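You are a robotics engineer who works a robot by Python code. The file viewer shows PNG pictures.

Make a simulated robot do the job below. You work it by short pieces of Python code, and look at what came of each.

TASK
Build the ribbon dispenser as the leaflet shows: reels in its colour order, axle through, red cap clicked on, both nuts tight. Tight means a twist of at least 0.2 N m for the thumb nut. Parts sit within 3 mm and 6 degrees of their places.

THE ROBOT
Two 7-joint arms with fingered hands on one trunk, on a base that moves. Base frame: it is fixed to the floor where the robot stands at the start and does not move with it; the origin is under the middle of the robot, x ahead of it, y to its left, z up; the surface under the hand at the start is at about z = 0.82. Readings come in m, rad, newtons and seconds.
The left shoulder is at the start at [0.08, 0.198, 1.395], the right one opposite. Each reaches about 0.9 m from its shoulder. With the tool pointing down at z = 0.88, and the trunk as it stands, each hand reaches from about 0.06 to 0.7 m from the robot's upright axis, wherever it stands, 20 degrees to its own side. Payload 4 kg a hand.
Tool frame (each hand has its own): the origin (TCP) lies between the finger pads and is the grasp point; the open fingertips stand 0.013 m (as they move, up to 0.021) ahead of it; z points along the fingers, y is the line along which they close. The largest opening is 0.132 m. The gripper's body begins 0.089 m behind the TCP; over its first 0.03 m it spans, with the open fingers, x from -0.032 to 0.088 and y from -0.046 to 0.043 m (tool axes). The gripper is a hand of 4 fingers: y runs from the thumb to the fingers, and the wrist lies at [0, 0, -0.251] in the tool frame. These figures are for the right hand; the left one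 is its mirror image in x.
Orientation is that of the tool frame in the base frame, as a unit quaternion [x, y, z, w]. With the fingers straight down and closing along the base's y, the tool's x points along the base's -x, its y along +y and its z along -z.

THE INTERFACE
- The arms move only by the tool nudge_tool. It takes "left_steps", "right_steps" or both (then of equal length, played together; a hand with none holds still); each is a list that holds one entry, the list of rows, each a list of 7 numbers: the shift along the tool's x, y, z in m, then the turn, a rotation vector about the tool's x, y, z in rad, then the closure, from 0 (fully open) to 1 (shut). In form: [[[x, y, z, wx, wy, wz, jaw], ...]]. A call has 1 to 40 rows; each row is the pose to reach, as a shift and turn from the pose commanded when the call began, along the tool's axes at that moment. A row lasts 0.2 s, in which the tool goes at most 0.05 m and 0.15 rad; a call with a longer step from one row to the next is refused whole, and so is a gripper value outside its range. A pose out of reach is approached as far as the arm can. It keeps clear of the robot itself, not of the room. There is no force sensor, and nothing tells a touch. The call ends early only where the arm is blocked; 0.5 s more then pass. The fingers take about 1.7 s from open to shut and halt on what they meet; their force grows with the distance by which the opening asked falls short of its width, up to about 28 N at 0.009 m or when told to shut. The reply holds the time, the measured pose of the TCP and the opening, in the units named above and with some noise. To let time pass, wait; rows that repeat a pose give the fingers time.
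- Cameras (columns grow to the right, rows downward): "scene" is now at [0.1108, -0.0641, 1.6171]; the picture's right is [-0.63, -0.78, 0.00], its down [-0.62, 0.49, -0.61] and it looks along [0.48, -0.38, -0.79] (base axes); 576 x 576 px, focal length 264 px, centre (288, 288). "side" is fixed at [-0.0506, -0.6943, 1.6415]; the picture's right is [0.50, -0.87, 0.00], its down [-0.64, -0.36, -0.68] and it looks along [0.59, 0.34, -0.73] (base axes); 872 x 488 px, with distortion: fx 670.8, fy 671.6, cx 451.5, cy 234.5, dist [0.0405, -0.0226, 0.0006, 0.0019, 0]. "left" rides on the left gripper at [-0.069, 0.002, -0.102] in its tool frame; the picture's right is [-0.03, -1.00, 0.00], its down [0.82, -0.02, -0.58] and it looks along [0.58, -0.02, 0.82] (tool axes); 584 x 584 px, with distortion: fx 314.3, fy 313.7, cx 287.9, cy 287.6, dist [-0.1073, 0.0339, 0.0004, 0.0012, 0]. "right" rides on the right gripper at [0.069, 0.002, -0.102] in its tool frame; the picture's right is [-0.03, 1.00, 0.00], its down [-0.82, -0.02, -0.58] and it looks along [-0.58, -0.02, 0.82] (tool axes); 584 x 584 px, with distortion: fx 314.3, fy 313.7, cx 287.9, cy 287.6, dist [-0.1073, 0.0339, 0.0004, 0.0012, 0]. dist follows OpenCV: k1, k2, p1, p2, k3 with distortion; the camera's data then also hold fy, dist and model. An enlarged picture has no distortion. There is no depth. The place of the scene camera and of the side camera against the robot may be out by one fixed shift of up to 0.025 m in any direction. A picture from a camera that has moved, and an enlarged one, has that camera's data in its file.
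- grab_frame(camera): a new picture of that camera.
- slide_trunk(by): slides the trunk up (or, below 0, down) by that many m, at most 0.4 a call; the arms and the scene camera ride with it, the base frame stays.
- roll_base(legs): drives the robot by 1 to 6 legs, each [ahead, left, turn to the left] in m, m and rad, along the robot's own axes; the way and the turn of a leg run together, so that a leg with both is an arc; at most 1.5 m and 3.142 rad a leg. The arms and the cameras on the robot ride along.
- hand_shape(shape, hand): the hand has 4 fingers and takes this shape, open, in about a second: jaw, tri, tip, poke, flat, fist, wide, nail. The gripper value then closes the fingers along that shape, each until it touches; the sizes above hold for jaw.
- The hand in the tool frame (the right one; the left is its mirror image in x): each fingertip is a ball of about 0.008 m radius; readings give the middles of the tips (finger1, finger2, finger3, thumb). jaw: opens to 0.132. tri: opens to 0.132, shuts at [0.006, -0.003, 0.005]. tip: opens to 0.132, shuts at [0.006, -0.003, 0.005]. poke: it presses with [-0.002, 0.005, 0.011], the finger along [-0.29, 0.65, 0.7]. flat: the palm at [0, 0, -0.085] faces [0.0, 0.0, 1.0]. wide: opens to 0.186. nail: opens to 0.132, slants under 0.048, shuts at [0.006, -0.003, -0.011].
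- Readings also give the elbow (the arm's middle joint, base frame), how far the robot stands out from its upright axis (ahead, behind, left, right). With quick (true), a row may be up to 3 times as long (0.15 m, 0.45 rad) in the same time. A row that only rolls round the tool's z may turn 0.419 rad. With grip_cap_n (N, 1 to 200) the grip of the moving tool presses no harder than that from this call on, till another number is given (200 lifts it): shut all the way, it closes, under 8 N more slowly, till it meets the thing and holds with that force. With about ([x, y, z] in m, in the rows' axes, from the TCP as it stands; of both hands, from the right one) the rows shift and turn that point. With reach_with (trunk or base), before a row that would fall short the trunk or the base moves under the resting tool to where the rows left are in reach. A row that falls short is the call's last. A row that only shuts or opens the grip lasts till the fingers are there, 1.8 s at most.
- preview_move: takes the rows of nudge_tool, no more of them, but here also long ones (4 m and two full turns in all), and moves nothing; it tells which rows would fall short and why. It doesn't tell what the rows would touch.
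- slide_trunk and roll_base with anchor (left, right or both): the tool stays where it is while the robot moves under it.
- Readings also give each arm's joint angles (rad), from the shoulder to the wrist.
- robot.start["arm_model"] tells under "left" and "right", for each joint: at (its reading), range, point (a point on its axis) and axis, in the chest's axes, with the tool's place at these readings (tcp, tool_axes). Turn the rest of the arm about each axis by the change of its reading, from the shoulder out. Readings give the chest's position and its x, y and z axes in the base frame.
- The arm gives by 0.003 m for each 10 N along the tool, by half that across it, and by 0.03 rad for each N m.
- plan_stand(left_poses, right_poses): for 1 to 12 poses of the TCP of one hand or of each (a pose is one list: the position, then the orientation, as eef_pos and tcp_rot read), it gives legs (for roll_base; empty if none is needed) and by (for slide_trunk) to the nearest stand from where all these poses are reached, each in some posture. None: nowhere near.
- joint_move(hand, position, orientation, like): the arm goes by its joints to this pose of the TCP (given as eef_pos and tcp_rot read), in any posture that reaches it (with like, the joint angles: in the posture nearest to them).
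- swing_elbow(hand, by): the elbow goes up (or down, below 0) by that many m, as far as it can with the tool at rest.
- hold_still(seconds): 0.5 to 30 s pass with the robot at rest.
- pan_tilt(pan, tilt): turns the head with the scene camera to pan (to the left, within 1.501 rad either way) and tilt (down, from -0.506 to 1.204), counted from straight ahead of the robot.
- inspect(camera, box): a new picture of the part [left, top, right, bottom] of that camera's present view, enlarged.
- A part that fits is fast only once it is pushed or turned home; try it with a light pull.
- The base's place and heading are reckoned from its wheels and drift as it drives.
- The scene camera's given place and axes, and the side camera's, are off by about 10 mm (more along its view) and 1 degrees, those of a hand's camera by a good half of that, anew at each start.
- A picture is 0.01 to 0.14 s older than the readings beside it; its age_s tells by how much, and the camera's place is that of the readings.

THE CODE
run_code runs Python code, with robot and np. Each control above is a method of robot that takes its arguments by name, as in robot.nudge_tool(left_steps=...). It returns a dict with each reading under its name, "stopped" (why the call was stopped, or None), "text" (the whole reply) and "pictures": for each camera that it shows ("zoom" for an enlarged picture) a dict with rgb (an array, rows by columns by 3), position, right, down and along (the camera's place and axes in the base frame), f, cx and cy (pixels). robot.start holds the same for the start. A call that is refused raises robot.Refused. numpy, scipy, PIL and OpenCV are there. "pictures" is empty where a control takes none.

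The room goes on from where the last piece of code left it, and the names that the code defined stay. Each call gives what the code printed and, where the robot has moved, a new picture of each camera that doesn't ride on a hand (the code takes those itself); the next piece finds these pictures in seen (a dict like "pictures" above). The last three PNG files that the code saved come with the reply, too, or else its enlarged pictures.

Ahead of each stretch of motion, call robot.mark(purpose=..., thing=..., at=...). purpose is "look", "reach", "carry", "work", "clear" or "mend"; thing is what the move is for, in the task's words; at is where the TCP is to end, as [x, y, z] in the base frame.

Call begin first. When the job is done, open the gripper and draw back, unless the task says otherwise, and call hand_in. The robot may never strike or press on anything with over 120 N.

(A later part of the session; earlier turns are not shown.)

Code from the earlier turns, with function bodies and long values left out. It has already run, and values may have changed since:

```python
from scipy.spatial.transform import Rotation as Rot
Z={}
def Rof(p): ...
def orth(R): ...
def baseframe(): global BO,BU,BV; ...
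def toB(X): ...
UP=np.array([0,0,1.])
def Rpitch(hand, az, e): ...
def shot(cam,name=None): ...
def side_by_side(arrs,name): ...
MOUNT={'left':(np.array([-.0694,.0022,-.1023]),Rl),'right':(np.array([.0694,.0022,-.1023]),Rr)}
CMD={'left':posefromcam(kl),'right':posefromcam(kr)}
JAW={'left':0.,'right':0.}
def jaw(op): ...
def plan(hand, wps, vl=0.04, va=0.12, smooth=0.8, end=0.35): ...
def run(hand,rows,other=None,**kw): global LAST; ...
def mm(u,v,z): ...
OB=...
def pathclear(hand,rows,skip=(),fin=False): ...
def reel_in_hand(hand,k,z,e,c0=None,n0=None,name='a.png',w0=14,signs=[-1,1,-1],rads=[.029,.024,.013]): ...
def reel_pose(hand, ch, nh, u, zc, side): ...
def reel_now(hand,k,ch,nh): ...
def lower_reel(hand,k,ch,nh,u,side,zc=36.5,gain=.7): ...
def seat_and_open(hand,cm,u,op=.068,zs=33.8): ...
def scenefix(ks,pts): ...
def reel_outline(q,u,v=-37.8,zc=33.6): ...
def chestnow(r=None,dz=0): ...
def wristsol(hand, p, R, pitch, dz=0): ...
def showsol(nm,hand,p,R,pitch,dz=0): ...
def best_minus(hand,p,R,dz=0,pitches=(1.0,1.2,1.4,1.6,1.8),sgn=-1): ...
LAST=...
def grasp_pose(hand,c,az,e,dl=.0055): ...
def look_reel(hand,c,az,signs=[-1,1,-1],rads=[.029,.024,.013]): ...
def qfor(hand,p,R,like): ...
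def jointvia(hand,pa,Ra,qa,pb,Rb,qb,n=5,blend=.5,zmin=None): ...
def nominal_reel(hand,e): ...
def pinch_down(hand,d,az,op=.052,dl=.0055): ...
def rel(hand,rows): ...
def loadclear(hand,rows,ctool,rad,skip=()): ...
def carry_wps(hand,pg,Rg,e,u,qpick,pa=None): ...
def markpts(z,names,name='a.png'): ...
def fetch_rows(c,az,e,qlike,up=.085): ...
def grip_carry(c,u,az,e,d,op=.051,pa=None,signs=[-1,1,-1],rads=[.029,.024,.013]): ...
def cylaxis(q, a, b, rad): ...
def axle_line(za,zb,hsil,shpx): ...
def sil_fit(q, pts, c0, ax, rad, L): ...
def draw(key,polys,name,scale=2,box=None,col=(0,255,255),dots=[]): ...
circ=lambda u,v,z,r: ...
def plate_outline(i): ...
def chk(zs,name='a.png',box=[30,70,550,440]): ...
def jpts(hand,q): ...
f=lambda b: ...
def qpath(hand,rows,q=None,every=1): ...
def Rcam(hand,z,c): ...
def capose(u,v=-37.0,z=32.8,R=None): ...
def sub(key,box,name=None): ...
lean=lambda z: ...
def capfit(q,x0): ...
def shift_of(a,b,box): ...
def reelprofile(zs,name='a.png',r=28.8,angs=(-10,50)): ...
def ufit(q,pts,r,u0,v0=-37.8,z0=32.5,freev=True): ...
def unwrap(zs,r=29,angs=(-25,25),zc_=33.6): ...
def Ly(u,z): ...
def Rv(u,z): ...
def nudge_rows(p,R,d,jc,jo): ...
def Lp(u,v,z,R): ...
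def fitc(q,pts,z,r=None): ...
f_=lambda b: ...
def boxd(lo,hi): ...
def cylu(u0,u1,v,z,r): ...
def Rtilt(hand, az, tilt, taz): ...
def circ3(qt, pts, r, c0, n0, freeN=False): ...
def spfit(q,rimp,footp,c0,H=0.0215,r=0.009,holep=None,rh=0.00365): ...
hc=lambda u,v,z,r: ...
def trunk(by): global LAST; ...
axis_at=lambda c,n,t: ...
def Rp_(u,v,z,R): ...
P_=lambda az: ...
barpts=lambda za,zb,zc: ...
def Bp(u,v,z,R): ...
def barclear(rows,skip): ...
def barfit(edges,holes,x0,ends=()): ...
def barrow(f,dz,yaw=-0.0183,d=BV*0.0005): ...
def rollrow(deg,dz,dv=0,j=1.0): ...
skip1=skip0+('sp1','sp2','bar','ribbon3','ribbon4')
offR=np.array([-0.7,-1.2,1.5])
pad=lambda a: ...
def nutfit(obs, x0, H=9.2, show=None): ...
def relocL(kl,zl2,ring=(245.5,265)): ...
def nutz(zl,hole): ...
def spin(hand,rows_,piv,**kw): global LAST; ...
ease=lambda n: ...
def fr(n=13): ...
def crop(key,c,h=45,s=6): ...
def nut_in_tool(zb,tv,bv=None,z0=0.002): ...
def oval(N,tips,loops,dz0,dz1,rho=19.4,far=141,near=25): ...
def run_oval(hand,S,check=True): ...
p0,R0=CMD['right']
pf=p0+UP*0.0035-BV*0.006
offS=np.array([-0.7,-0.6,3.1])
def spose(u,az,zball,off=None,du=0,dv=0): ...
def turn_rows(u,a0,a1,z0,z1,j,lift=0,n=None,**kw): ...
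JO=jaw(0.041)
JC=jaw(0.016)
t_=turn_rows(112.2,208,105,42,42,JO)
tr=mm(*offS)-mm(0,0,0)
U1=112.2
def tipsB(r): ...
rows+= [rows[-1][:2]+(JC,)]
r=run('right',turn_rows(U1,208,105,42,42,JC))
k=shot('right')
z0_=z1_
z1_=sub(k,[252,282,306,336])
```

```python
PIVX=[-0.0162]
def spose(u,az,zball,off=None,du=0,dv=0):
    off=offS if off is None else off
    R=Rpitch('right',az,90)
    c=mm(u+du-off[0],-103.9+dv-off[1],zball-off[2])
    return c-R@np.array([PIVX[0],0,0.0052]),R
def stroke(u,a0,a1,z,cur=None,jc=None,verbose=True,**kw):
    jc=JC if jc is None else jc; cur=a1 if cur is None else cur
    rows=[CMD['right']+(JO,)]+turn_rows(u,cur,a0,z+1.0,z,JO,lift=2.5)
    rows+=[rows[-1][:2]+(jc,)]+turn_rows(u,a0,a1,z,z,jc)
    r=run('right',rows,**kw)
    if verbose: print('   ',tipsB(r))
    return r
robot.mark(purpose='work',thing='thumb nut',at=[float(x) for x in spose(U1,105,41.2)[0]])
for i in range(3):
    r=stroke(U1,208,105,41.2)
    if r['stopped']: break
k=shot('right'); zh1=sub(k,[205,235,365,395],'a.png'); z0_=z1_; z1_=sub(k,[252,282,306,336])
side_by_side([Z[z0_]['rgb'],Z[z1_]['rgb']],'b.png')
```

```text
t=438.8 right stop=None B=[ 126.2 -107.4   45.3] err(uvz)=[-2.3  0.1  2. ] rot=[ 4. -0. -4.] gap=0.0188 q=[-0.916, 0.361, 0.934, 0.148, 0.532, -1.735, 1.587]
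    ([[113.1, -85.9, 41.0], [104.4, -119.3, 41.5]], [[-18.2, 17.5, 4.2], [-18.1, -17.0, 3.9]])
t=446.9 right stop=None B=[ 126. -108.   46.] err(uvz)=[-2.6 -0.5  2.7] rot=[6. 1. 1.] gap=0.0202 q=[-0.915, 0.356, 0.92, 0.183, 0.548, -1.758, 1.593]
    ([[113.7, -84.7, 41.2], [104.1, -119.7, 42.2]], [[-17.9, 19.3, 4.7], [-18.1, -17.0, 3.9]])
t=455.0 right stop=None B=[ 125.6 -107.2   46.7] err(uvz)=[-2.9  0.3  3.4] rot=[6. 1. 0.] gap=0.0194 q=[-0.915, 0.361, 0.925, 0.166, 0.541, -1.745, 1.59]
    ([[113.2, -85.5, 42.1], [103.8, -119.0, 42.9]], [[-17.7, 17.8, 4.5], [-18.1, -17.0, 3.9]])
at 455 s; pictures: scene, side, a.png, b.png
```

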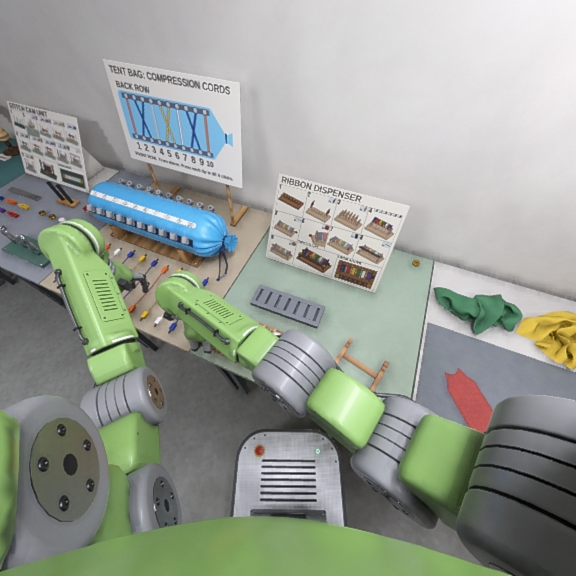

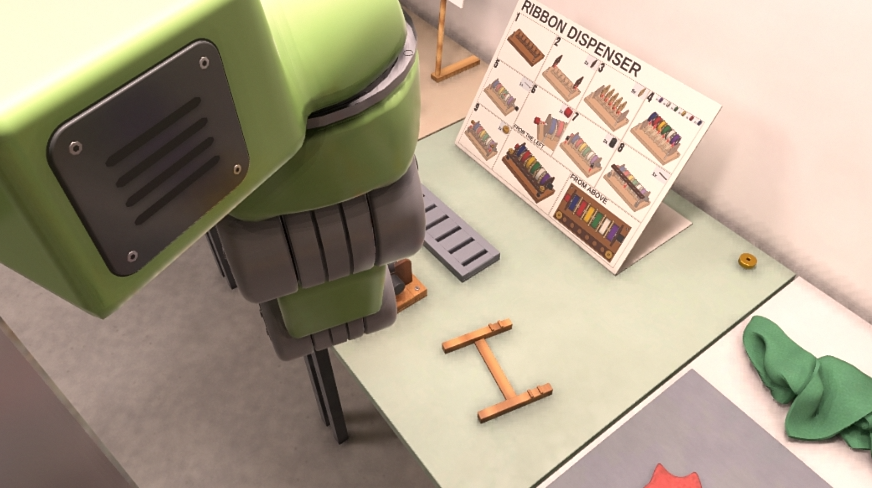

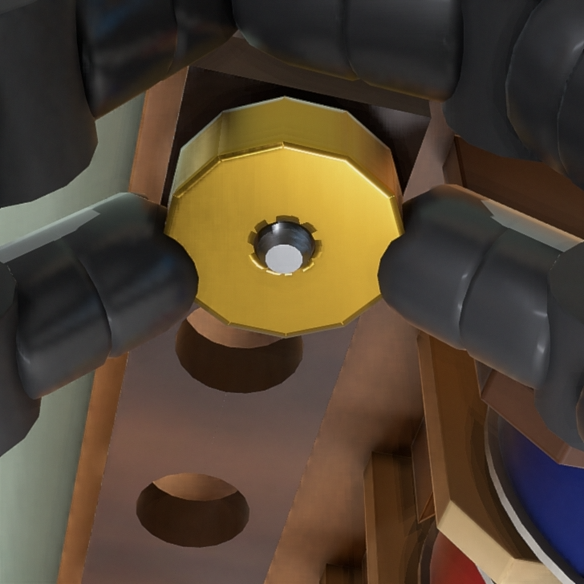

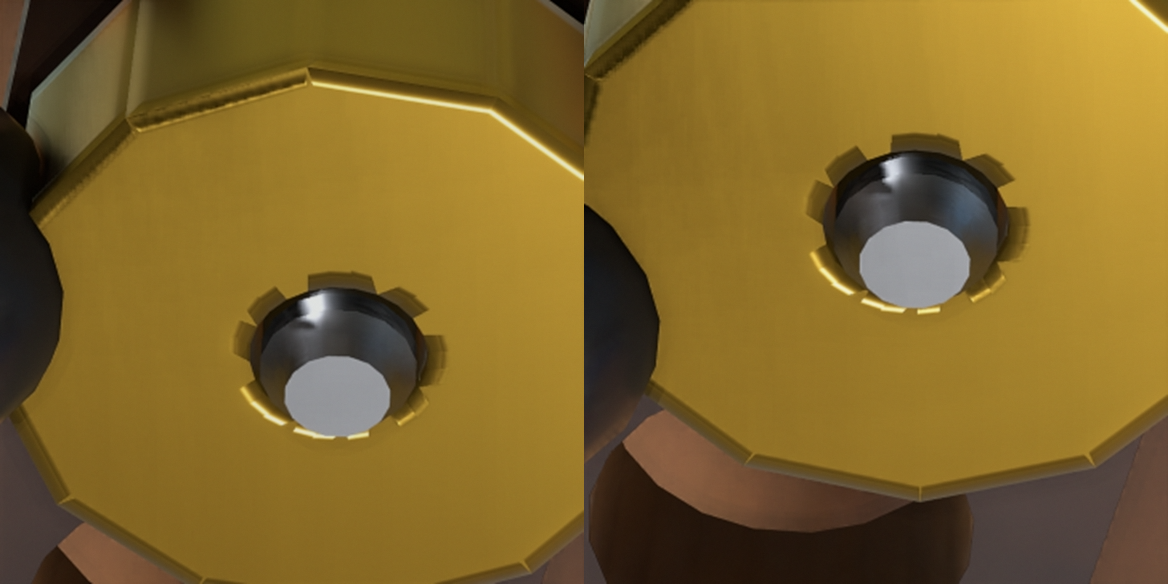

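```python
for w in (41,48,55,62):
    print(w,pathclear('right',[(CMD['right'][0]+tr,CMD['right'][1],jaw(w/1000))],skip=skip1+('nut1','nut2','baron')), pathclear('right',[(spose(U1,208,41)[0]+tr,spose(U1,208,41)[1],jaw(w/1000))],skip=skip1+('nut1','nut2','baron')))
print(r['right_fingertips'])
r=run('right',[CMD['right']+(jaw(0.050),)]); print(r['right_fingertips'])
```

```text
41 [(4.3, 0, 'plate1', 'fingerFar')] [(7.2, 0, 'plate1', 'fingerFar')]
48 [(5.2, 0, 'plate1', 'fingerFar')] [(8.6, 0, 'plate1', 'fingerFar')]
55 [(6.1, 0, 'plate1', 'fingerFar')] [(7.0, 0, 'plate2', 'fingerFar')]
62 [(7.1, 0, 'plate1', 'fingerFar')] [(4.7, 0, 'plate2', 'fingerFar')]
[[0.0179, 0.0042, 0.0002], [-0.0177, 0.0178, 0.0045], [-0.0181, -0.017, 0.0039], [0.0177, -0.0089, 0.0013]]
t=456.5 right stop=None B=[ 126.9 -109.1   46.4] err(uvz)=[-1.6 -1.6  3.1] rot=[5. 3. 0.] gap=0.0496 q=[-0.916, 0.361, 0.925, 0.168, 0.543, -1.744, 1.588]
[[0.0169, 0.0329, 0.0065], [-0.0176, 0.033, 0.0054], [-0.0181, -0.033, 0.0054], [0.0178, -0.0328, 0.0051]]
at 457 s; pictures: scene, side
```

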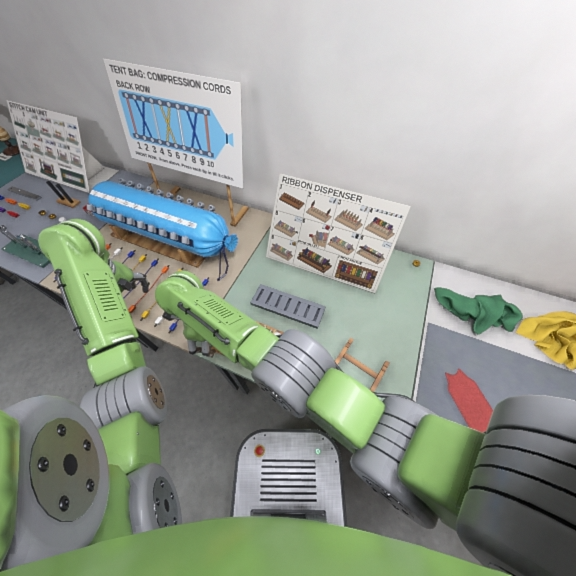

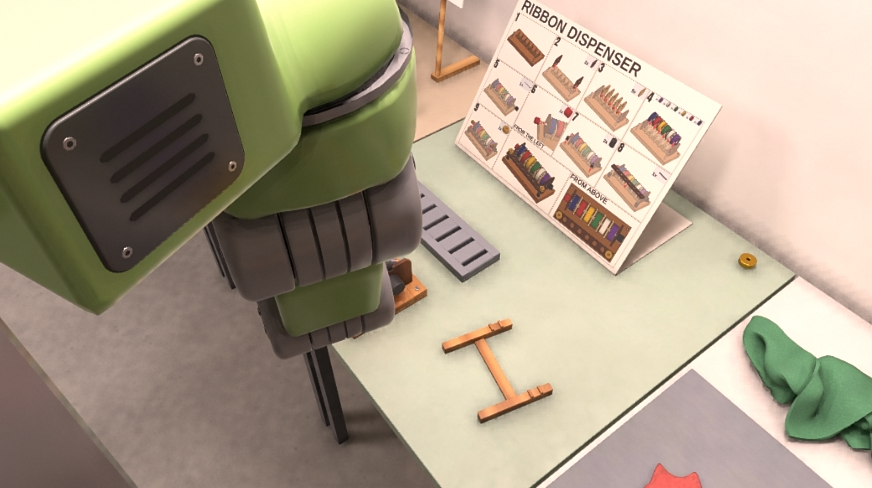

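```python
PIVX[0]=-0.0171; JO=jaw(0.050)
def release():
    for w in (0.050,0.060,0.072):
        r=run('right',[CMD['right']+(jaw(w),)])
        t=np.array(r['right_fingertips'])
        if t[1,1]>0.027 and t[2,1]<-0.027: return r
        print('not released',t[1:3])
    raise RuntimeError('stuck')
def stroke(u,a0,a1,z,cur=None,jc=None,verbose=True,opened=False,**kw):
    jc=JC if jc is None else jc; cur=a1 if cur is None else cur
    if not opened: release()
    rows=turn_rows(u,cur,a0,z+1.0,z,JO,lift=2.5)
    rows+=[rows[-1][:2]+(jc,)]+turn_rows(u,a0,a1,z,z,jc)
    r=run('right',rows,**kw)
    if verbose: print('   ',tipsB(r),np.round(np.array(r['right_fingertips'])[[0,3],1]*1000,1))
    return r
robot.mark(purpose='work',thing='thumb nut',at=[float(x) for x in spose(U1,105,41.3)[0]])
for i in range(2):
    r=stroke(U1,208,105,41.3,opened=(i==0))
    if r['stopped']: break
k=shot('right'); zh1=sub(k,[205,235,365,395],'a.png'); z0_=z1_; z1_=sub(k,[252,282,306,336])
side_by_side([Z[z0_]['rgb'],Z[z1_]['rgb']],'b.png')
```

```text
t=463.4 right stop=None B=[ 126.6 -107.6   46.4] err(uvz)=[-2.8  0.1  3. ] rot=[4. 2. 0.] gap=0.0161 q=[-0.913, 0.372, 0.951, 0.105, 0.527, -1.714, 1.573]
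    ([[113.9, -85.3, 39.9], [105.1, -120.2, 40.4]], [[-18.0, 18.3, 6.4], [-17.5, -17.7, 6.0]]) [ 16.7 -15.5]
t=464.6 right stop=None B=[ 128.7 -107.9   47.6] err(uvz)=[-0.7 -0.1  4.2] rot=[5. 3. 3.] gap=0.0492 q=[-0.915, 0.372, 0.951, 0.106, 0.527, -1.712, 1.569]
t=471.9 right stop=None B=[ 126.8 -107.    44.7] err(uvz)=[-2.6  0.8  1.3] rot=[-2.  4. -7.] gap=0.017 q=[-0.916, 0.374, 0.977, 0.068, 0.518, -1.698, 1.574]
    ([[114.1, -85.2, 38.2], [104.9, -120.3, 38.0]], [[-17.8, 17.8, 6.5], [-17.9, -18.5, 6.6]]) [ 16.7 -16.7]
at 472 s; pictures: scene, side, a.png, b.png
```

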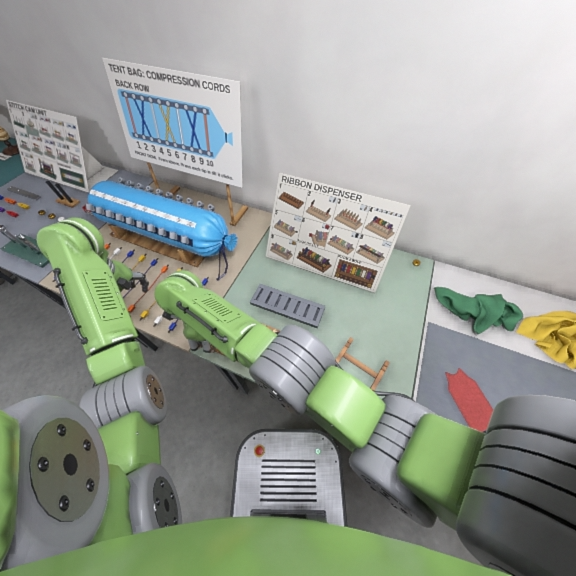

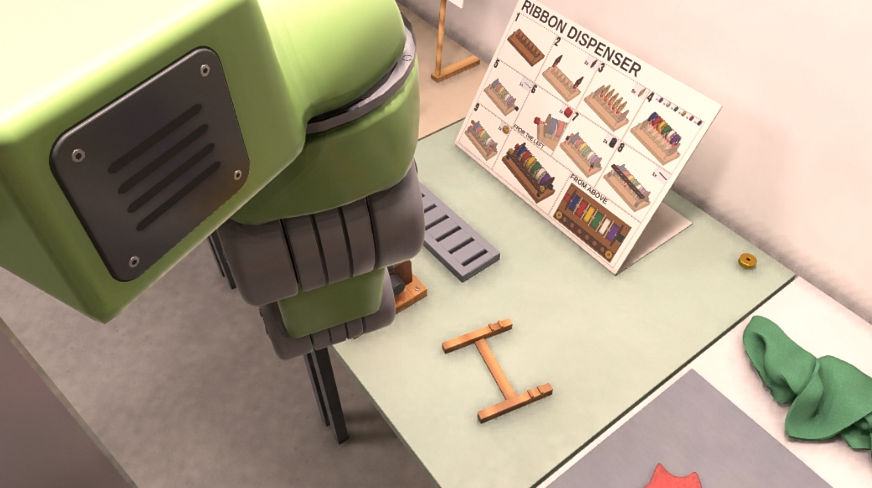

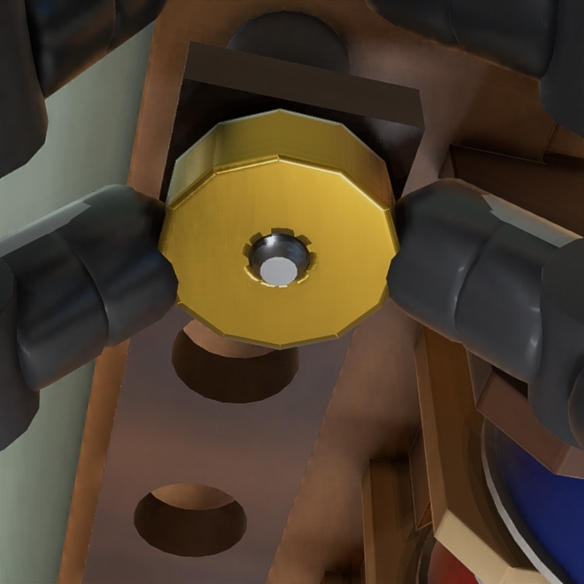

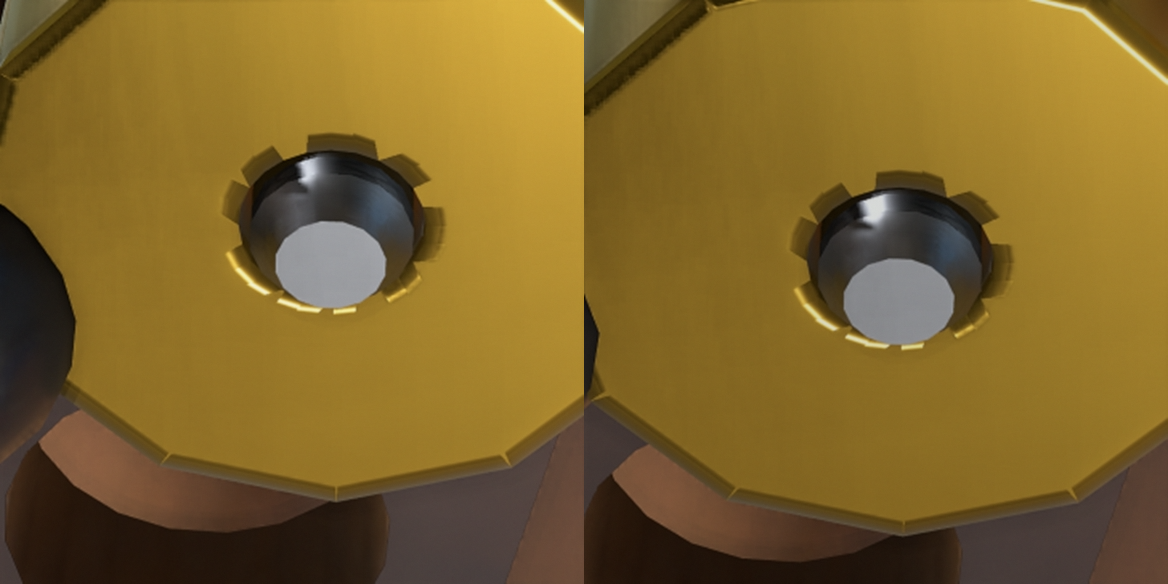

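```python
zb=sub(k,[232,255,332,355],'a.png')
kl=shot('left'); zl0=sub(kl,[235,385,305,455],'b.png')
print(r['text'])
```

```text
time: 471.9
left_eef_pos: [0.5383, 0.1252, 0.9962]
left_tcp_rot: [-0.599, 0.796, 0.021, 0.077]
left_finger_gap: 0.0695
left_shape: jaw
left_fingertips: [[-0.0182, 0.0434, 0.0047], [0.0167, 0.0431, 0.005], [0.0179, -0.0438, 0.0055], [-0.0181, -0.0432, 0.0048]]
left_joint angles: [0.489, -0.262, 1.237, 1.037, 2.183, 2.368, -1.677]
left_elbow: [0.2549, -0.0458, 1.1451]
right_eef_pos: [0.4755, -0.0727, 0.8828]
right_tcp_rot: [0.757, 0.653, 0.002, 0.0]
right_finger_gap: 0.017
right_shape: jaw
right_fingertips: [[0.018, 0.0167, 0.0048], [-0.0178, 0.0178, 0.0065], [-0.0179, -0.0185, 0.0066], [0.0182, -0.0167, 0.005]]
right_joint angles: [-0.916, 0.374, 0.977, 0.068, 0.518, -1.698, 1.574]
right_elbow: [0.2923, -0.3104, 1.2172]
right joints allow a turn about the tool's z of: [1.396, -4.712]
trunk travel left (down, up): [-0.784, 0.056]
robot x, y, heading: [0.0693, -0.2964, -0.001]
stands out: [0.538, 0.275, 0.499, 0.292]
chest position: [0.0732, -0.2921, 1.375]
chest axes: [[1.0, -0.0048, -0.0019], [0.0048, 1.0, -0.0008], [0.0019, 0.0008, 1.0]]
head pan, tilt: [0.002, 0.998]
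at 472 s; pictures: a.png, b.png
```

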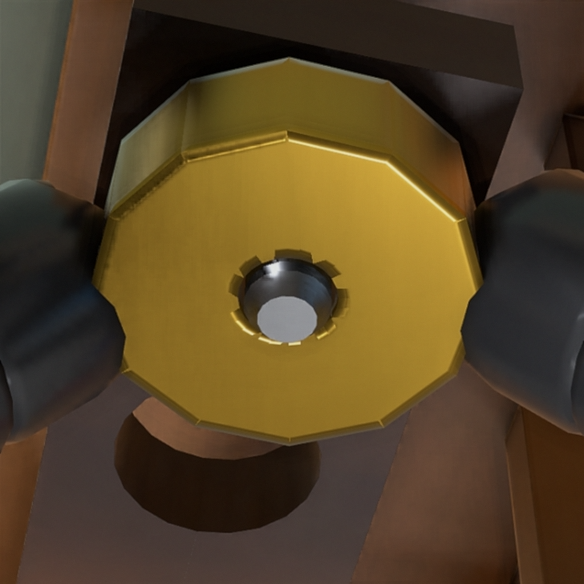

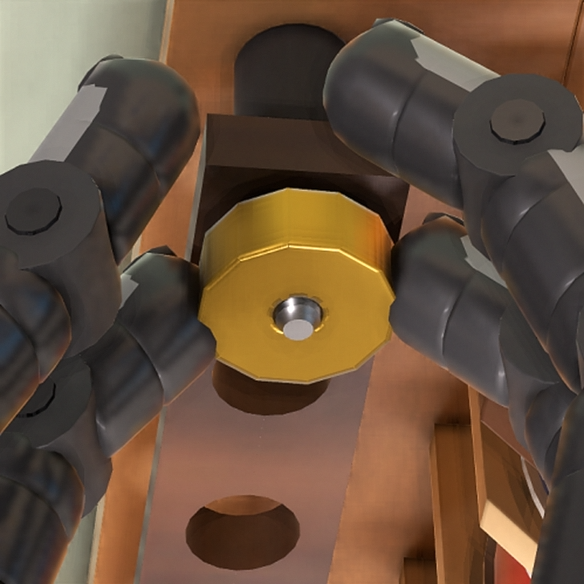

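```python
kd=shot('side')
za=sub(kd,[465,110,565,210],'a.png')
zn=sub(kd,[722,236,772,286],'b.png')
ks=shot('scene'); ze=sub(ks,[262,236,342,286],'c.png')
```

```text
at 472 s; pictures: a.png, b.png, c.png
```

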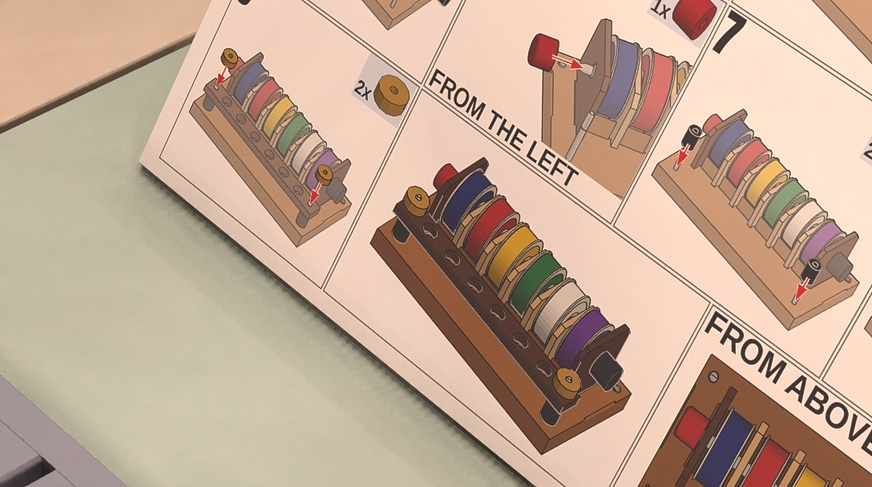

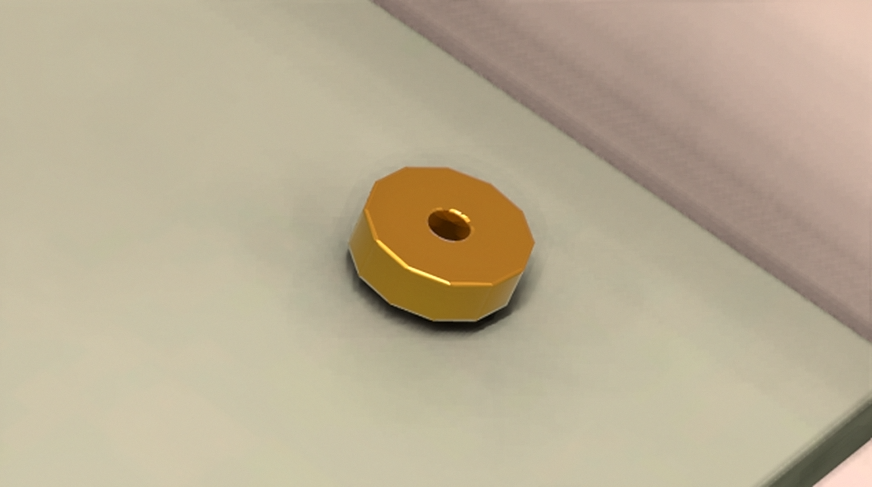

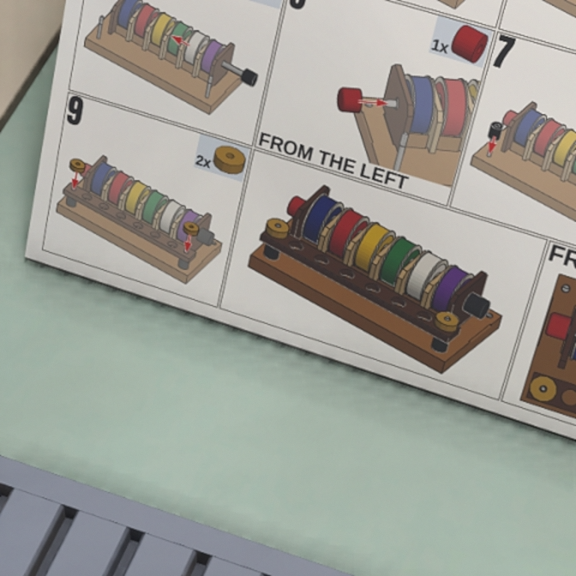

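```python
za=sub(kd,[505,178,565,208],'a.png')
zb2=sub(kd,[470,130,530,165],'b.png')
ze=sub(ks,[315,262,335,282],'c.png')
```

```text
at 472 s; pictures: a.png, b.png, c.png
```

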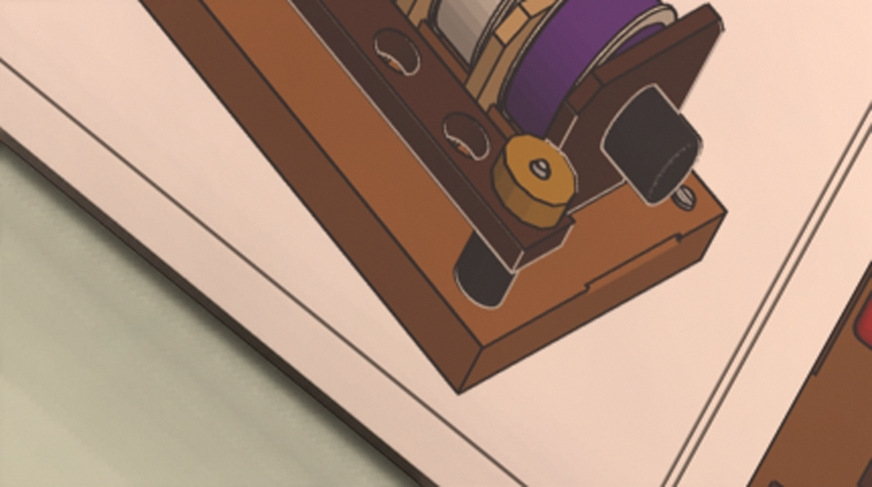

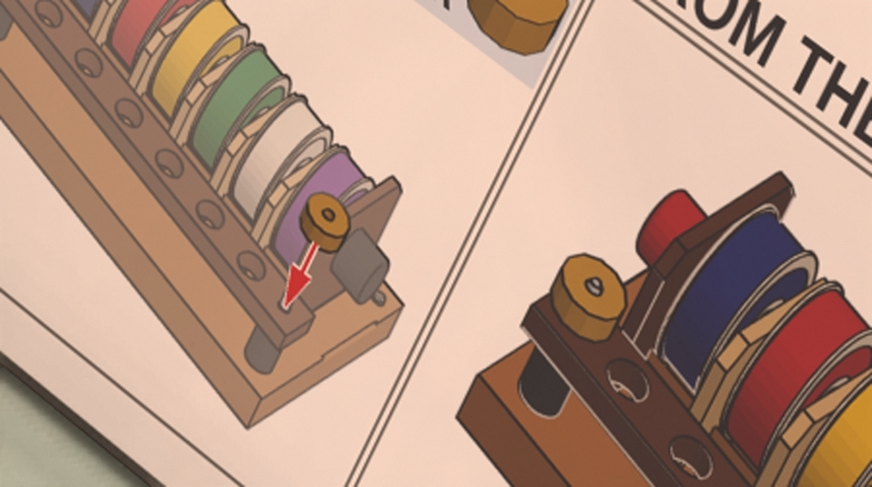

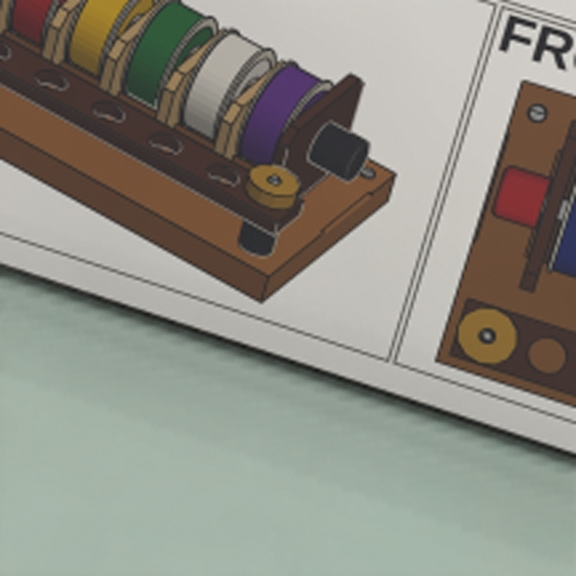

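```python
zl_a=sub(kl,[250,402,292,444])
robot.mark(purpose='work',thing='thumb nut',at=[float(x) for x in spose(U1,105,41.5)[0]])
release()
PIVX[0]=-0.0178
rows=turn_rows(U1,105,137,42.3,41.5,JO,lift=1.5); rows+=[rows[-1][:2]+(1.0,)]
r=run('right',rows,grip_cap_n=30); print(tipsB(r),r['right_fingertips'])
kl=shot('left'); zl_b=sub(kl,[250,402,292,444])
r=run('right',turn_rows(U1,137,121,41.5,41.5,1.0,n=4)); print(tipsB(r))
kl=shot('left'); zl_c=sub(kl,[250,402,292,444])
side_by_side([Z[x]['rgb'] for x in (zl_a,zl_b,zl_c)],'b.png')
k=shot('right'); zh1=sub(k,[205,235,365,395],'a.png')
```

```text
t=472.8 right stop=None B=[ 129.  -108.6   46. ] err(uvz)=[-0.5 -0.9  2.6] rot=[ 1.  7. -6.] gap=0.0493 q=[-0.918, 0.372, 0.979, 0.07, 0.518, -1.695, 1.573]
t=479.3 right stop=None B=[ 123.8 -116.7   45.1] err(uvz)=[-1.3 -0.4  1.5] rot=[ 6.  3. -5.] gap=0.0052 q=[-0.929, 0.318, 0.995, 0.155, 0.55, -1.763, 1.058]
([[124.3, -92.2, 39.7], [99.4, -115.1, 41.0]], [[-17.5, 17.2, 5.3], [-17.9, -16.6, 4.0]]) [[0.0171, 0.0057, 0.0039], [-0.0175, 0.0172, 0.0053], [-0.0179, -0.0166, 0.004], [0.0179, -0.0023, 0.0035]]
t=480.6 right stop=None B=[ 126.6 -112.6   45.3] err(uvz)=[-1.5 -0.1  1.7] rot=[4. 1. 8.] gap=0.0052 q=[-0.923, 0.349, 0.988, 0.108, 0.536, -1.735, 1.306]
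([[120.7, -88.8, 39.9], [102.7, -117.4, 41.3]], [[-17.5, 17.2, 5.3], [-17.9, -16.6, 4.0]])
at 481 s; pictures: scene, side, b.png, a.png
```

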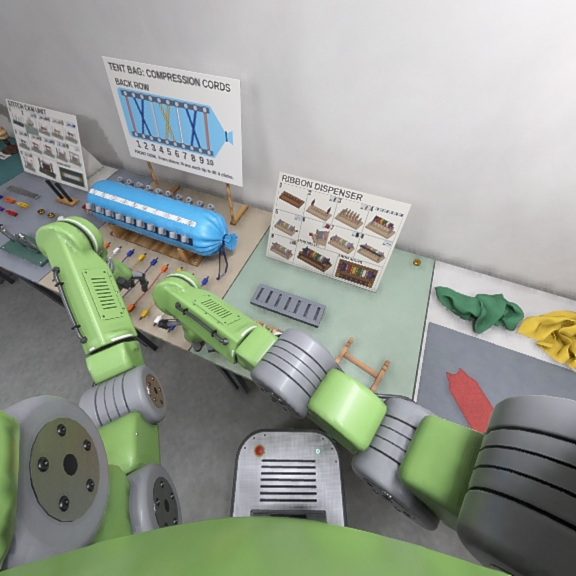

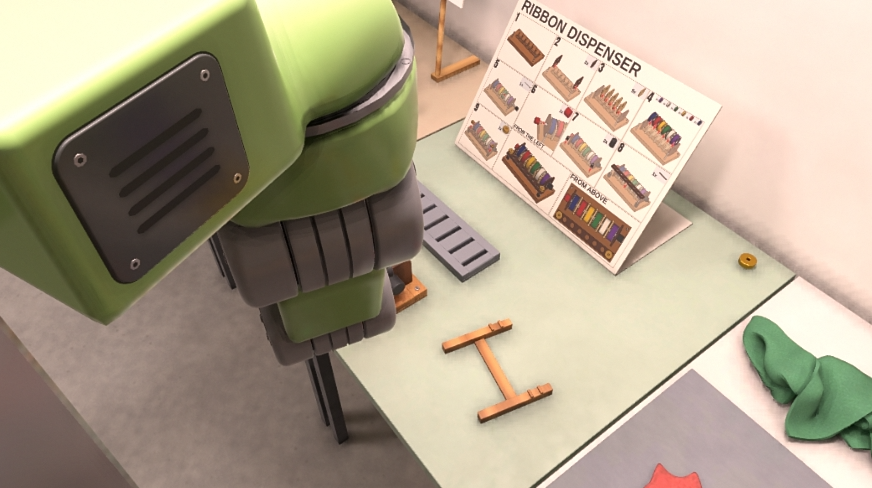

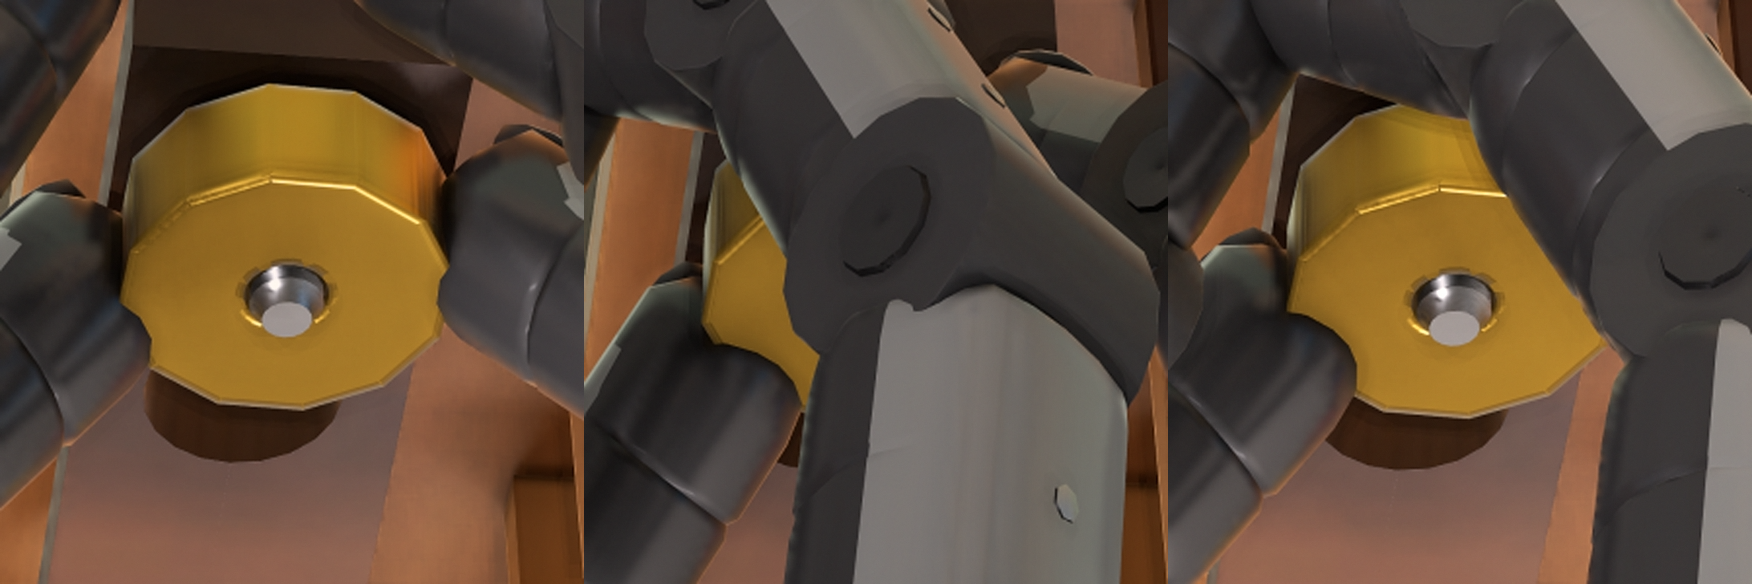

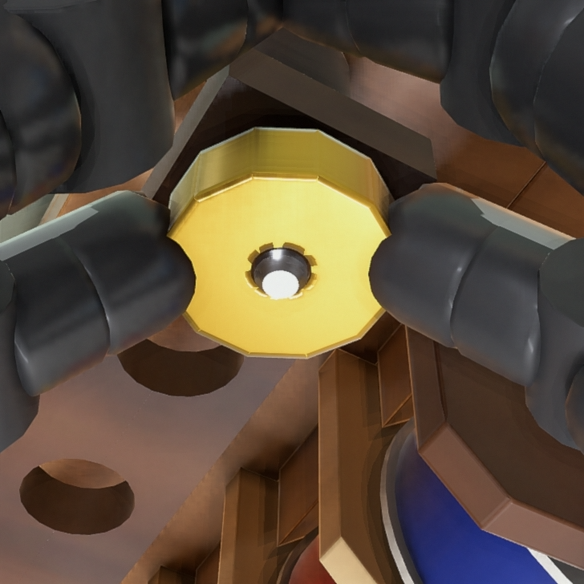

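```python
def rotz_avg(n=8):
    a=[];q=[]
    for i in range(n):
        g=robot.grab_frame(camera='right')
        R=Rot.from_quat(g['right_tcp_rot']).as_matrix() if 'right_tcp_rot' in g else None
        if R is None:
            t,Rm=MOUNT['right']; R=orth(Rof(g['pictures']['right']))@Rm.T
        a.append(Rot.from_matrix(R@CMD['right'][1].T).as_rotvec()*1000)
    return np.round(np.mean(a,0),1),np.round(np.std(a,0),1)
print('mid',rotz_avg())
r=run('right',turn_rows(U1,121,106,41.5,41.5,1.0,n=4)); print(tipsB(r))
print('held',rotz_avg())
kA=shot('right'); kl=shot('left'); zl_d=sub(kl,[250,402,292,444])
r=release(); print('free',rotz_avg())
kB=shot('right'); kl=shot('left'); zl_e=sub(kl,[250,402,292,444])
side_by_side([Z[x]['rgb'] for x in (zl_a,zl_d,zl_e)],'b.png')
side_by_side([Z[x]['rgb'] for x in (kA,kB)],'a.png')
```

```text
mid (array([3.6, 1.6, 8.1]), array([0., 0., 0.]))
t=481.7 right stop=None B=[ 130.2 -109.1   45.9] err(uvz)=[ 0.1 -0.9  2.3] rot=[ 8.  2. 12.] gap=0.0052 q=[-0.916, 0.38, 0.981, 0.063, 0.529, -1.709, 1.543]
([[118.3, -87.7, 40.4], [108.2, -119.9, 42.0]], [[-17.5, 17.2, 5.3], [-17.9, -16.6, 4.0]])
held (array([ 5.6,  5.4, 13.4]), array([0., 0., 0.]))
t=482.9 right stop=None B=[ 129.7 -108.8   46.2] err(uvz)=[-0.3 -0.6  2.6] rot=[-2.  4. -3.] gap=0.0495 q=[-0.92, 0.375, 0.988, 0.065, 0.52, -1.705, 1.559]
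free (array([ 4.9, -1.2, -0.3]), array([0., 0., 0.]))
at 483 s; pictures: scene, side, b.png, a.png
```

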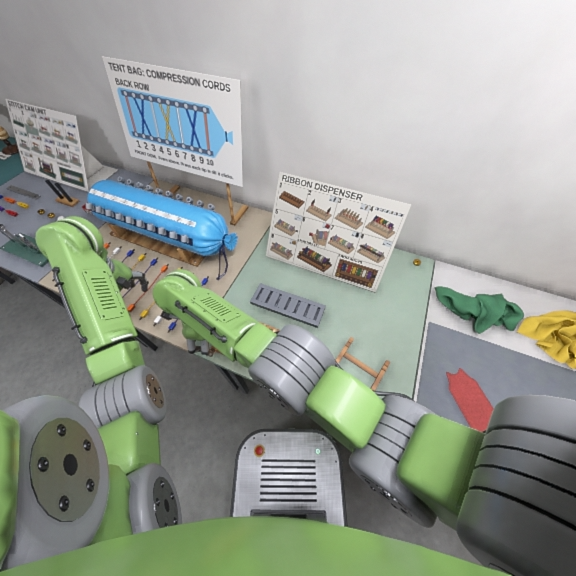

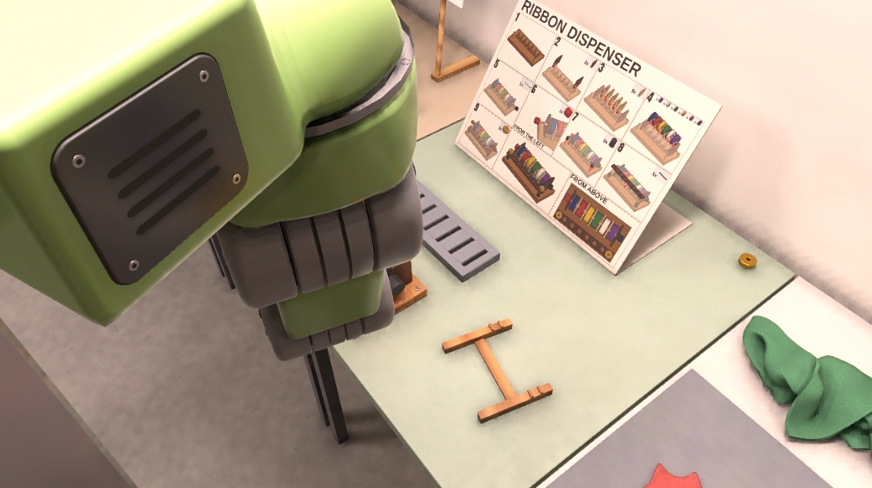

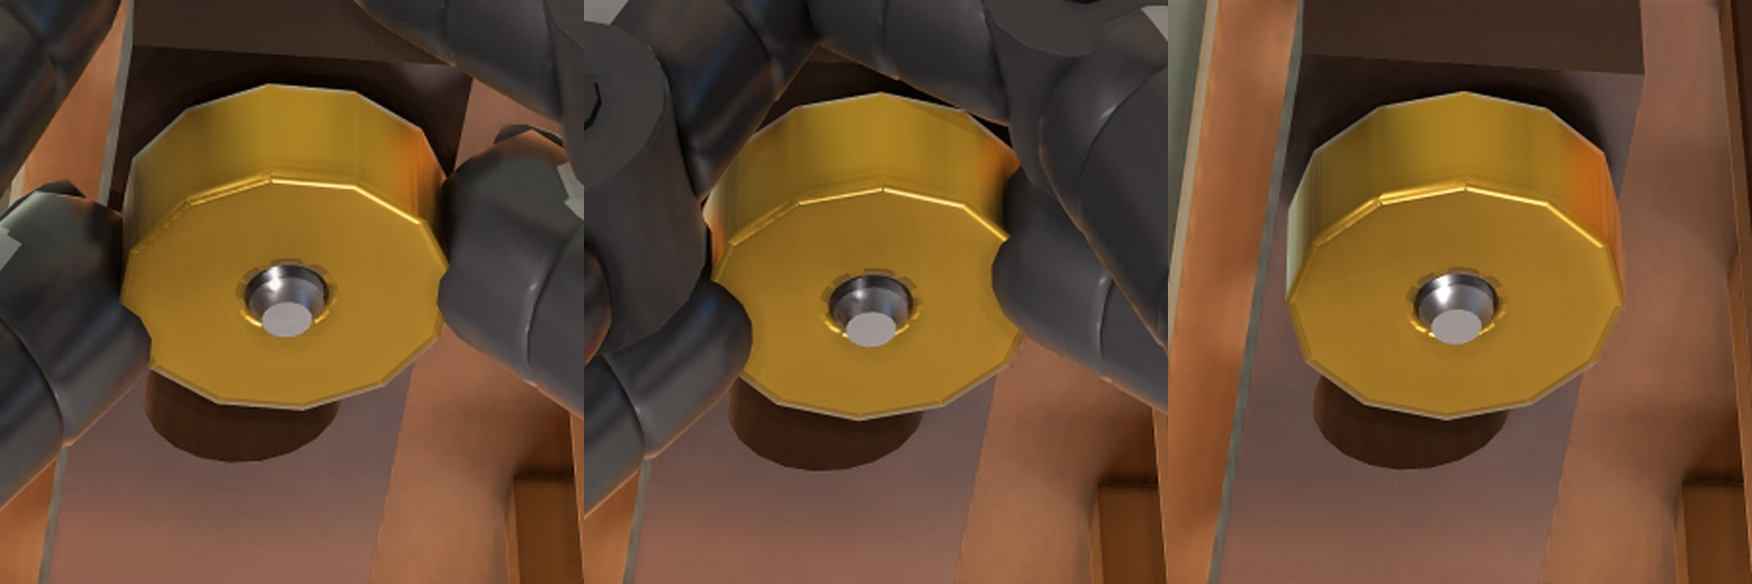

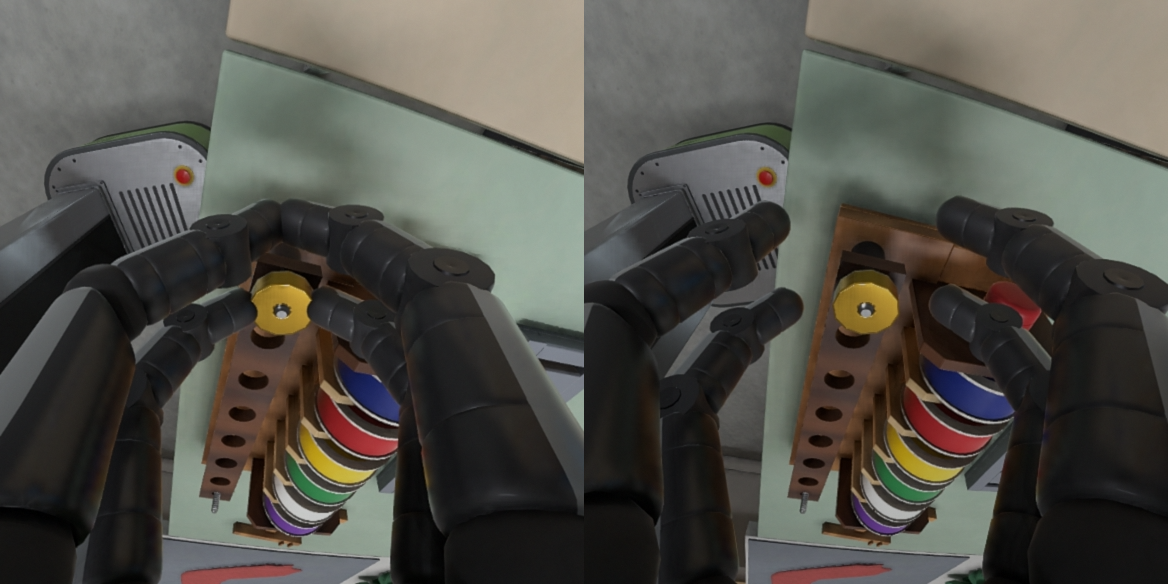

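```python
print(offR, OB['nut2'](np.array([[-391.3,458.7,-6]])))
print(LAST['chest position'],LAST['trunk travel left (down, up)'])
```

```text
[-0.7 -1.2  1.5] [-1.5]
[0.0722, -0.2924, 1.3715] [-0.781, 0.059]
at 483 s; pictures: none, as the robot has not moved
```

```python
N2=np.array([-391.3,458.7,-6.0])
Rg=Rpitch('right',8,62)
pg=Rp_(N2[0],N2[1],N2[2]-2.5,Rg)
ph=pg-Rg[:,2]*0.030+UP*0.012
print(toB(pg)*1000,toB(ph)*1000)
p0,R0=CMD['right']
wps=[(p0+UP*0.045-BV*0.004,None,None,0.6),
     (mm(100,-112,135),Rtilt('right',98,2,12),None),
     (mm(-70,-35,150),Rtilt('right',72,9,12),None),
     (mm(-240,65,152),Rtilt('right',46,17,12),None),
     (mm(-350,185,155),Rtilt('right',28,23,10),None),
     (mm(-400,320,160),Rtilt('right',14,27,8),None),
     (ph+UP*0.12,Rg,jaw(0.046))]
rows=plan('right',wps,vl=0.042,va=0.13); print(len(rows))
print(pathclear('right',rows[3:],skip=('blue','red','yellow','green','white','purple','axle','cap','sp1','sp2','bar','nut1','ribbon3','ribbon4'),fin=True))
print(pathclear('right',[(p+tr,R,j) for p,R,j in rows[:4]],skip=skip1+('nut1','baron')))
q=qpath('right',rows,every=3)
print(robot.preview_move(right_steps=[rel('right',rows)])['text'])
print(best_minus('right',pg,Rg,dz=-0.12),best_minus('right',pg,Rg,dz=-0.10))
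```

```text
[-388.7148  473.3139    2.8652] [-390.6749  459.3668   41.3537]
25
[(51.7, 19, 'leaflet', 'fingerCam'), (54.3, 20, 'leaflet', 'fingerCam')]
[(7.6, 0, 'plate1', 'fingerFar'), (18.0, 1, 'plate1', 'fingerFar')]
[ 130. -109.   57.] [-0.92  0.38  1.01  0.05  0.53 -1.73  1.57] 0.0
[  89. -106.  133.] [-0.91  0.08  1.5   0.04  0.6  -1.95  1.82] 0.0
[-19. -58. 146.] [-0.76 -0.51  1.65  0.69  0.68 -2.19  2.08] 0.0
[-126.   -2.  151.] [-0.51 -0.88  1.65  1.14  0.63 -2.16  2.09] 0.0
[-230.   60.  152.] [-0.14 -1.03  1.57  1.37  0.58 -2.02  1.93] 0.0
[-314.  146.  154.] [ 0.22 -0.84  1.51  1.26  0.62 -1.91  1.77] 0.0
[-374.  250.  157.] [ 0.41 -0.42  1.4   0.94  0.64 -1.79  1.75] 0.0
[-397.  366.  160.] [ 0.46  0.13  1.1   0.58  0.57 -1.6   1.78] 0.0
[-391.  459.  161.] [ 0.44  0.71  0.62  0.3   0.48 -1.36  1.76] 0.0
every row is in reach
right fingertips at the last pose, as now bent (base frame): [[0.801, -0.809, 1.003], [0.77, -0.802, 0.986], [0.788, -0.737, 0.987], [0.818, -0.745, 1.003]]
(np.float64(0.3969660120719426), array([ 0.4318,  0.891 ,  0.225 ,  0.4319,  0.4442, -1.2573,  1.7207])) (np.float64(0.3508796337266386), array([ 0.4317,  0.941 ,  0.1478,  0.3858,  0.419 , -1.1682,  1.683 ]))
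at 483 s; pictures: scene, side
```

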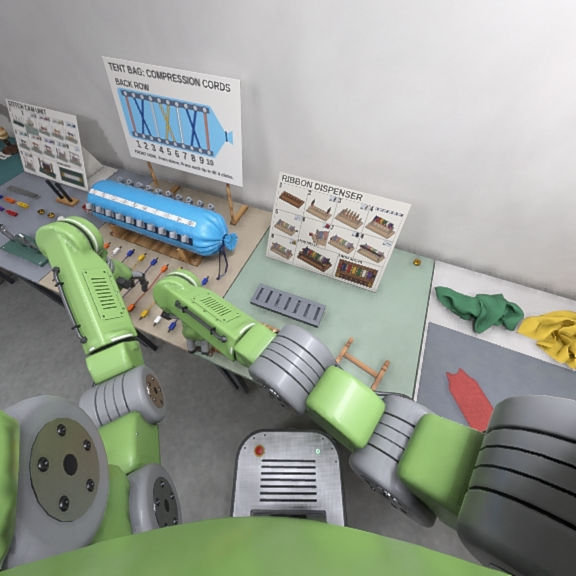

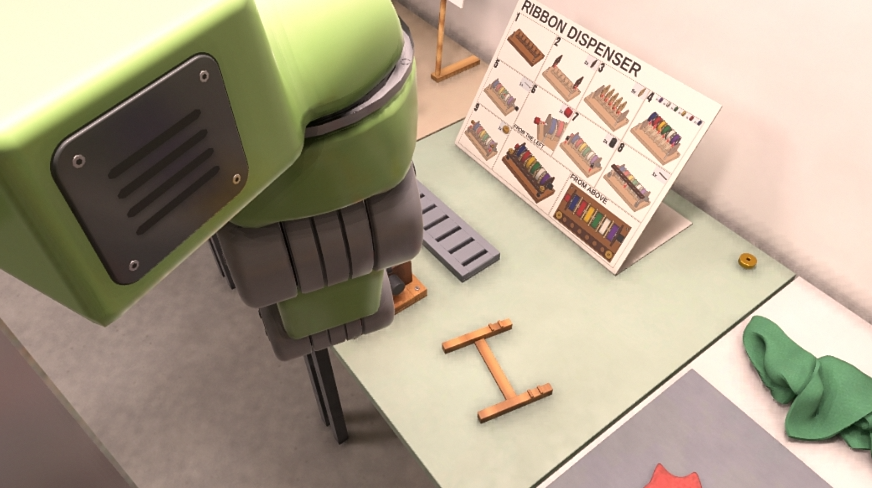

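```python
DT=0.11
wps[-1]=(ph+UP*DT,Rg,jaw(0.046))
rows=plan('right',wps,vl=0.042,va=0.13)
robot.mark(purpose='reach',thing='thumb nut',at=[float(x) for x in pg])
r=run('right',rows)
k=shot('right','a.png')
```

```text
t=487.4 right stop=stopped in row 16 (right hand): the arm was blocked (arm near the robot's body); the commanded pose is now the measured one B=[-272.6   92.4  155.2] err(uvz)=[ 118.1 -366.9    3.9] rot=[ 133. -214.  540.] gap=0.0493 q=[0.051, -1.026, 1.602, 1.339, 0.607, -1.955, 1.833]
time: 487.4
left_eef_pos: [0.5369, 0.1262, 0.9969]
left_tcp_rot: [-0.6, 0.796, 0.02, 0.079]
left_finger_gap: 0.0695
left_shape: jaw
left_fingertips: [[-0.0182, 0.0434, 0.0047], [0.0167, 0.0431, 0.005], [0.0179, -0.0438, 0.0055], [-0.0181, -0.0432, 0.0048]]
left_joint angles: [0.49, -0.26, 1.244, 1.031, 2.178, 2.377, -1.684]
left_elbow: [0.2534, -0.0448, 1.149]
right_eef_pos: [0.5027, -0.5183, 0.9933]
right_tcp_rot: [0.975, 0.155, 0.149, 0.048]
right_finger_gap: 0.0493
right_shape: jaw
right_fingertips: [[0.0179, 0.0331, 0.005], [-0.0178, 0.0326, 0.005], [-0.0183, -0.0329, 0.0052], [0.0183, -0.0332, 0.0049]]
right_joint angles: [0.051, -1.026, 1.602, 1.339, 0.607, -1.955, 1.833]
right_elbow: [0.1274, -0.4898, 1.165]
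right joints allow a turn about the tool's z of: [1.047, -5.411]
trunk travel left (down, up): [-0.781, 0.059]
robot x, y, heading: [0.0694, -0.2963, -0.001]
stands out: [0.537, 0.275, 0.5, 0.293]
chest position: [0.0703, -0.2929, 1.3713]
chest axes: [[1.0, -0.0046, -0.0007], [0.0046, 1.0, -0.0008], [0.0007, 0.0008, 1.0]]
head pan, tilt: [0.002, 0.998]
stopped in row 16 (right hand): the arm was blocked (arm near the robot's body); the commanded pose is now the measured one
at 487 s; pictures: scene, side, a.png
```

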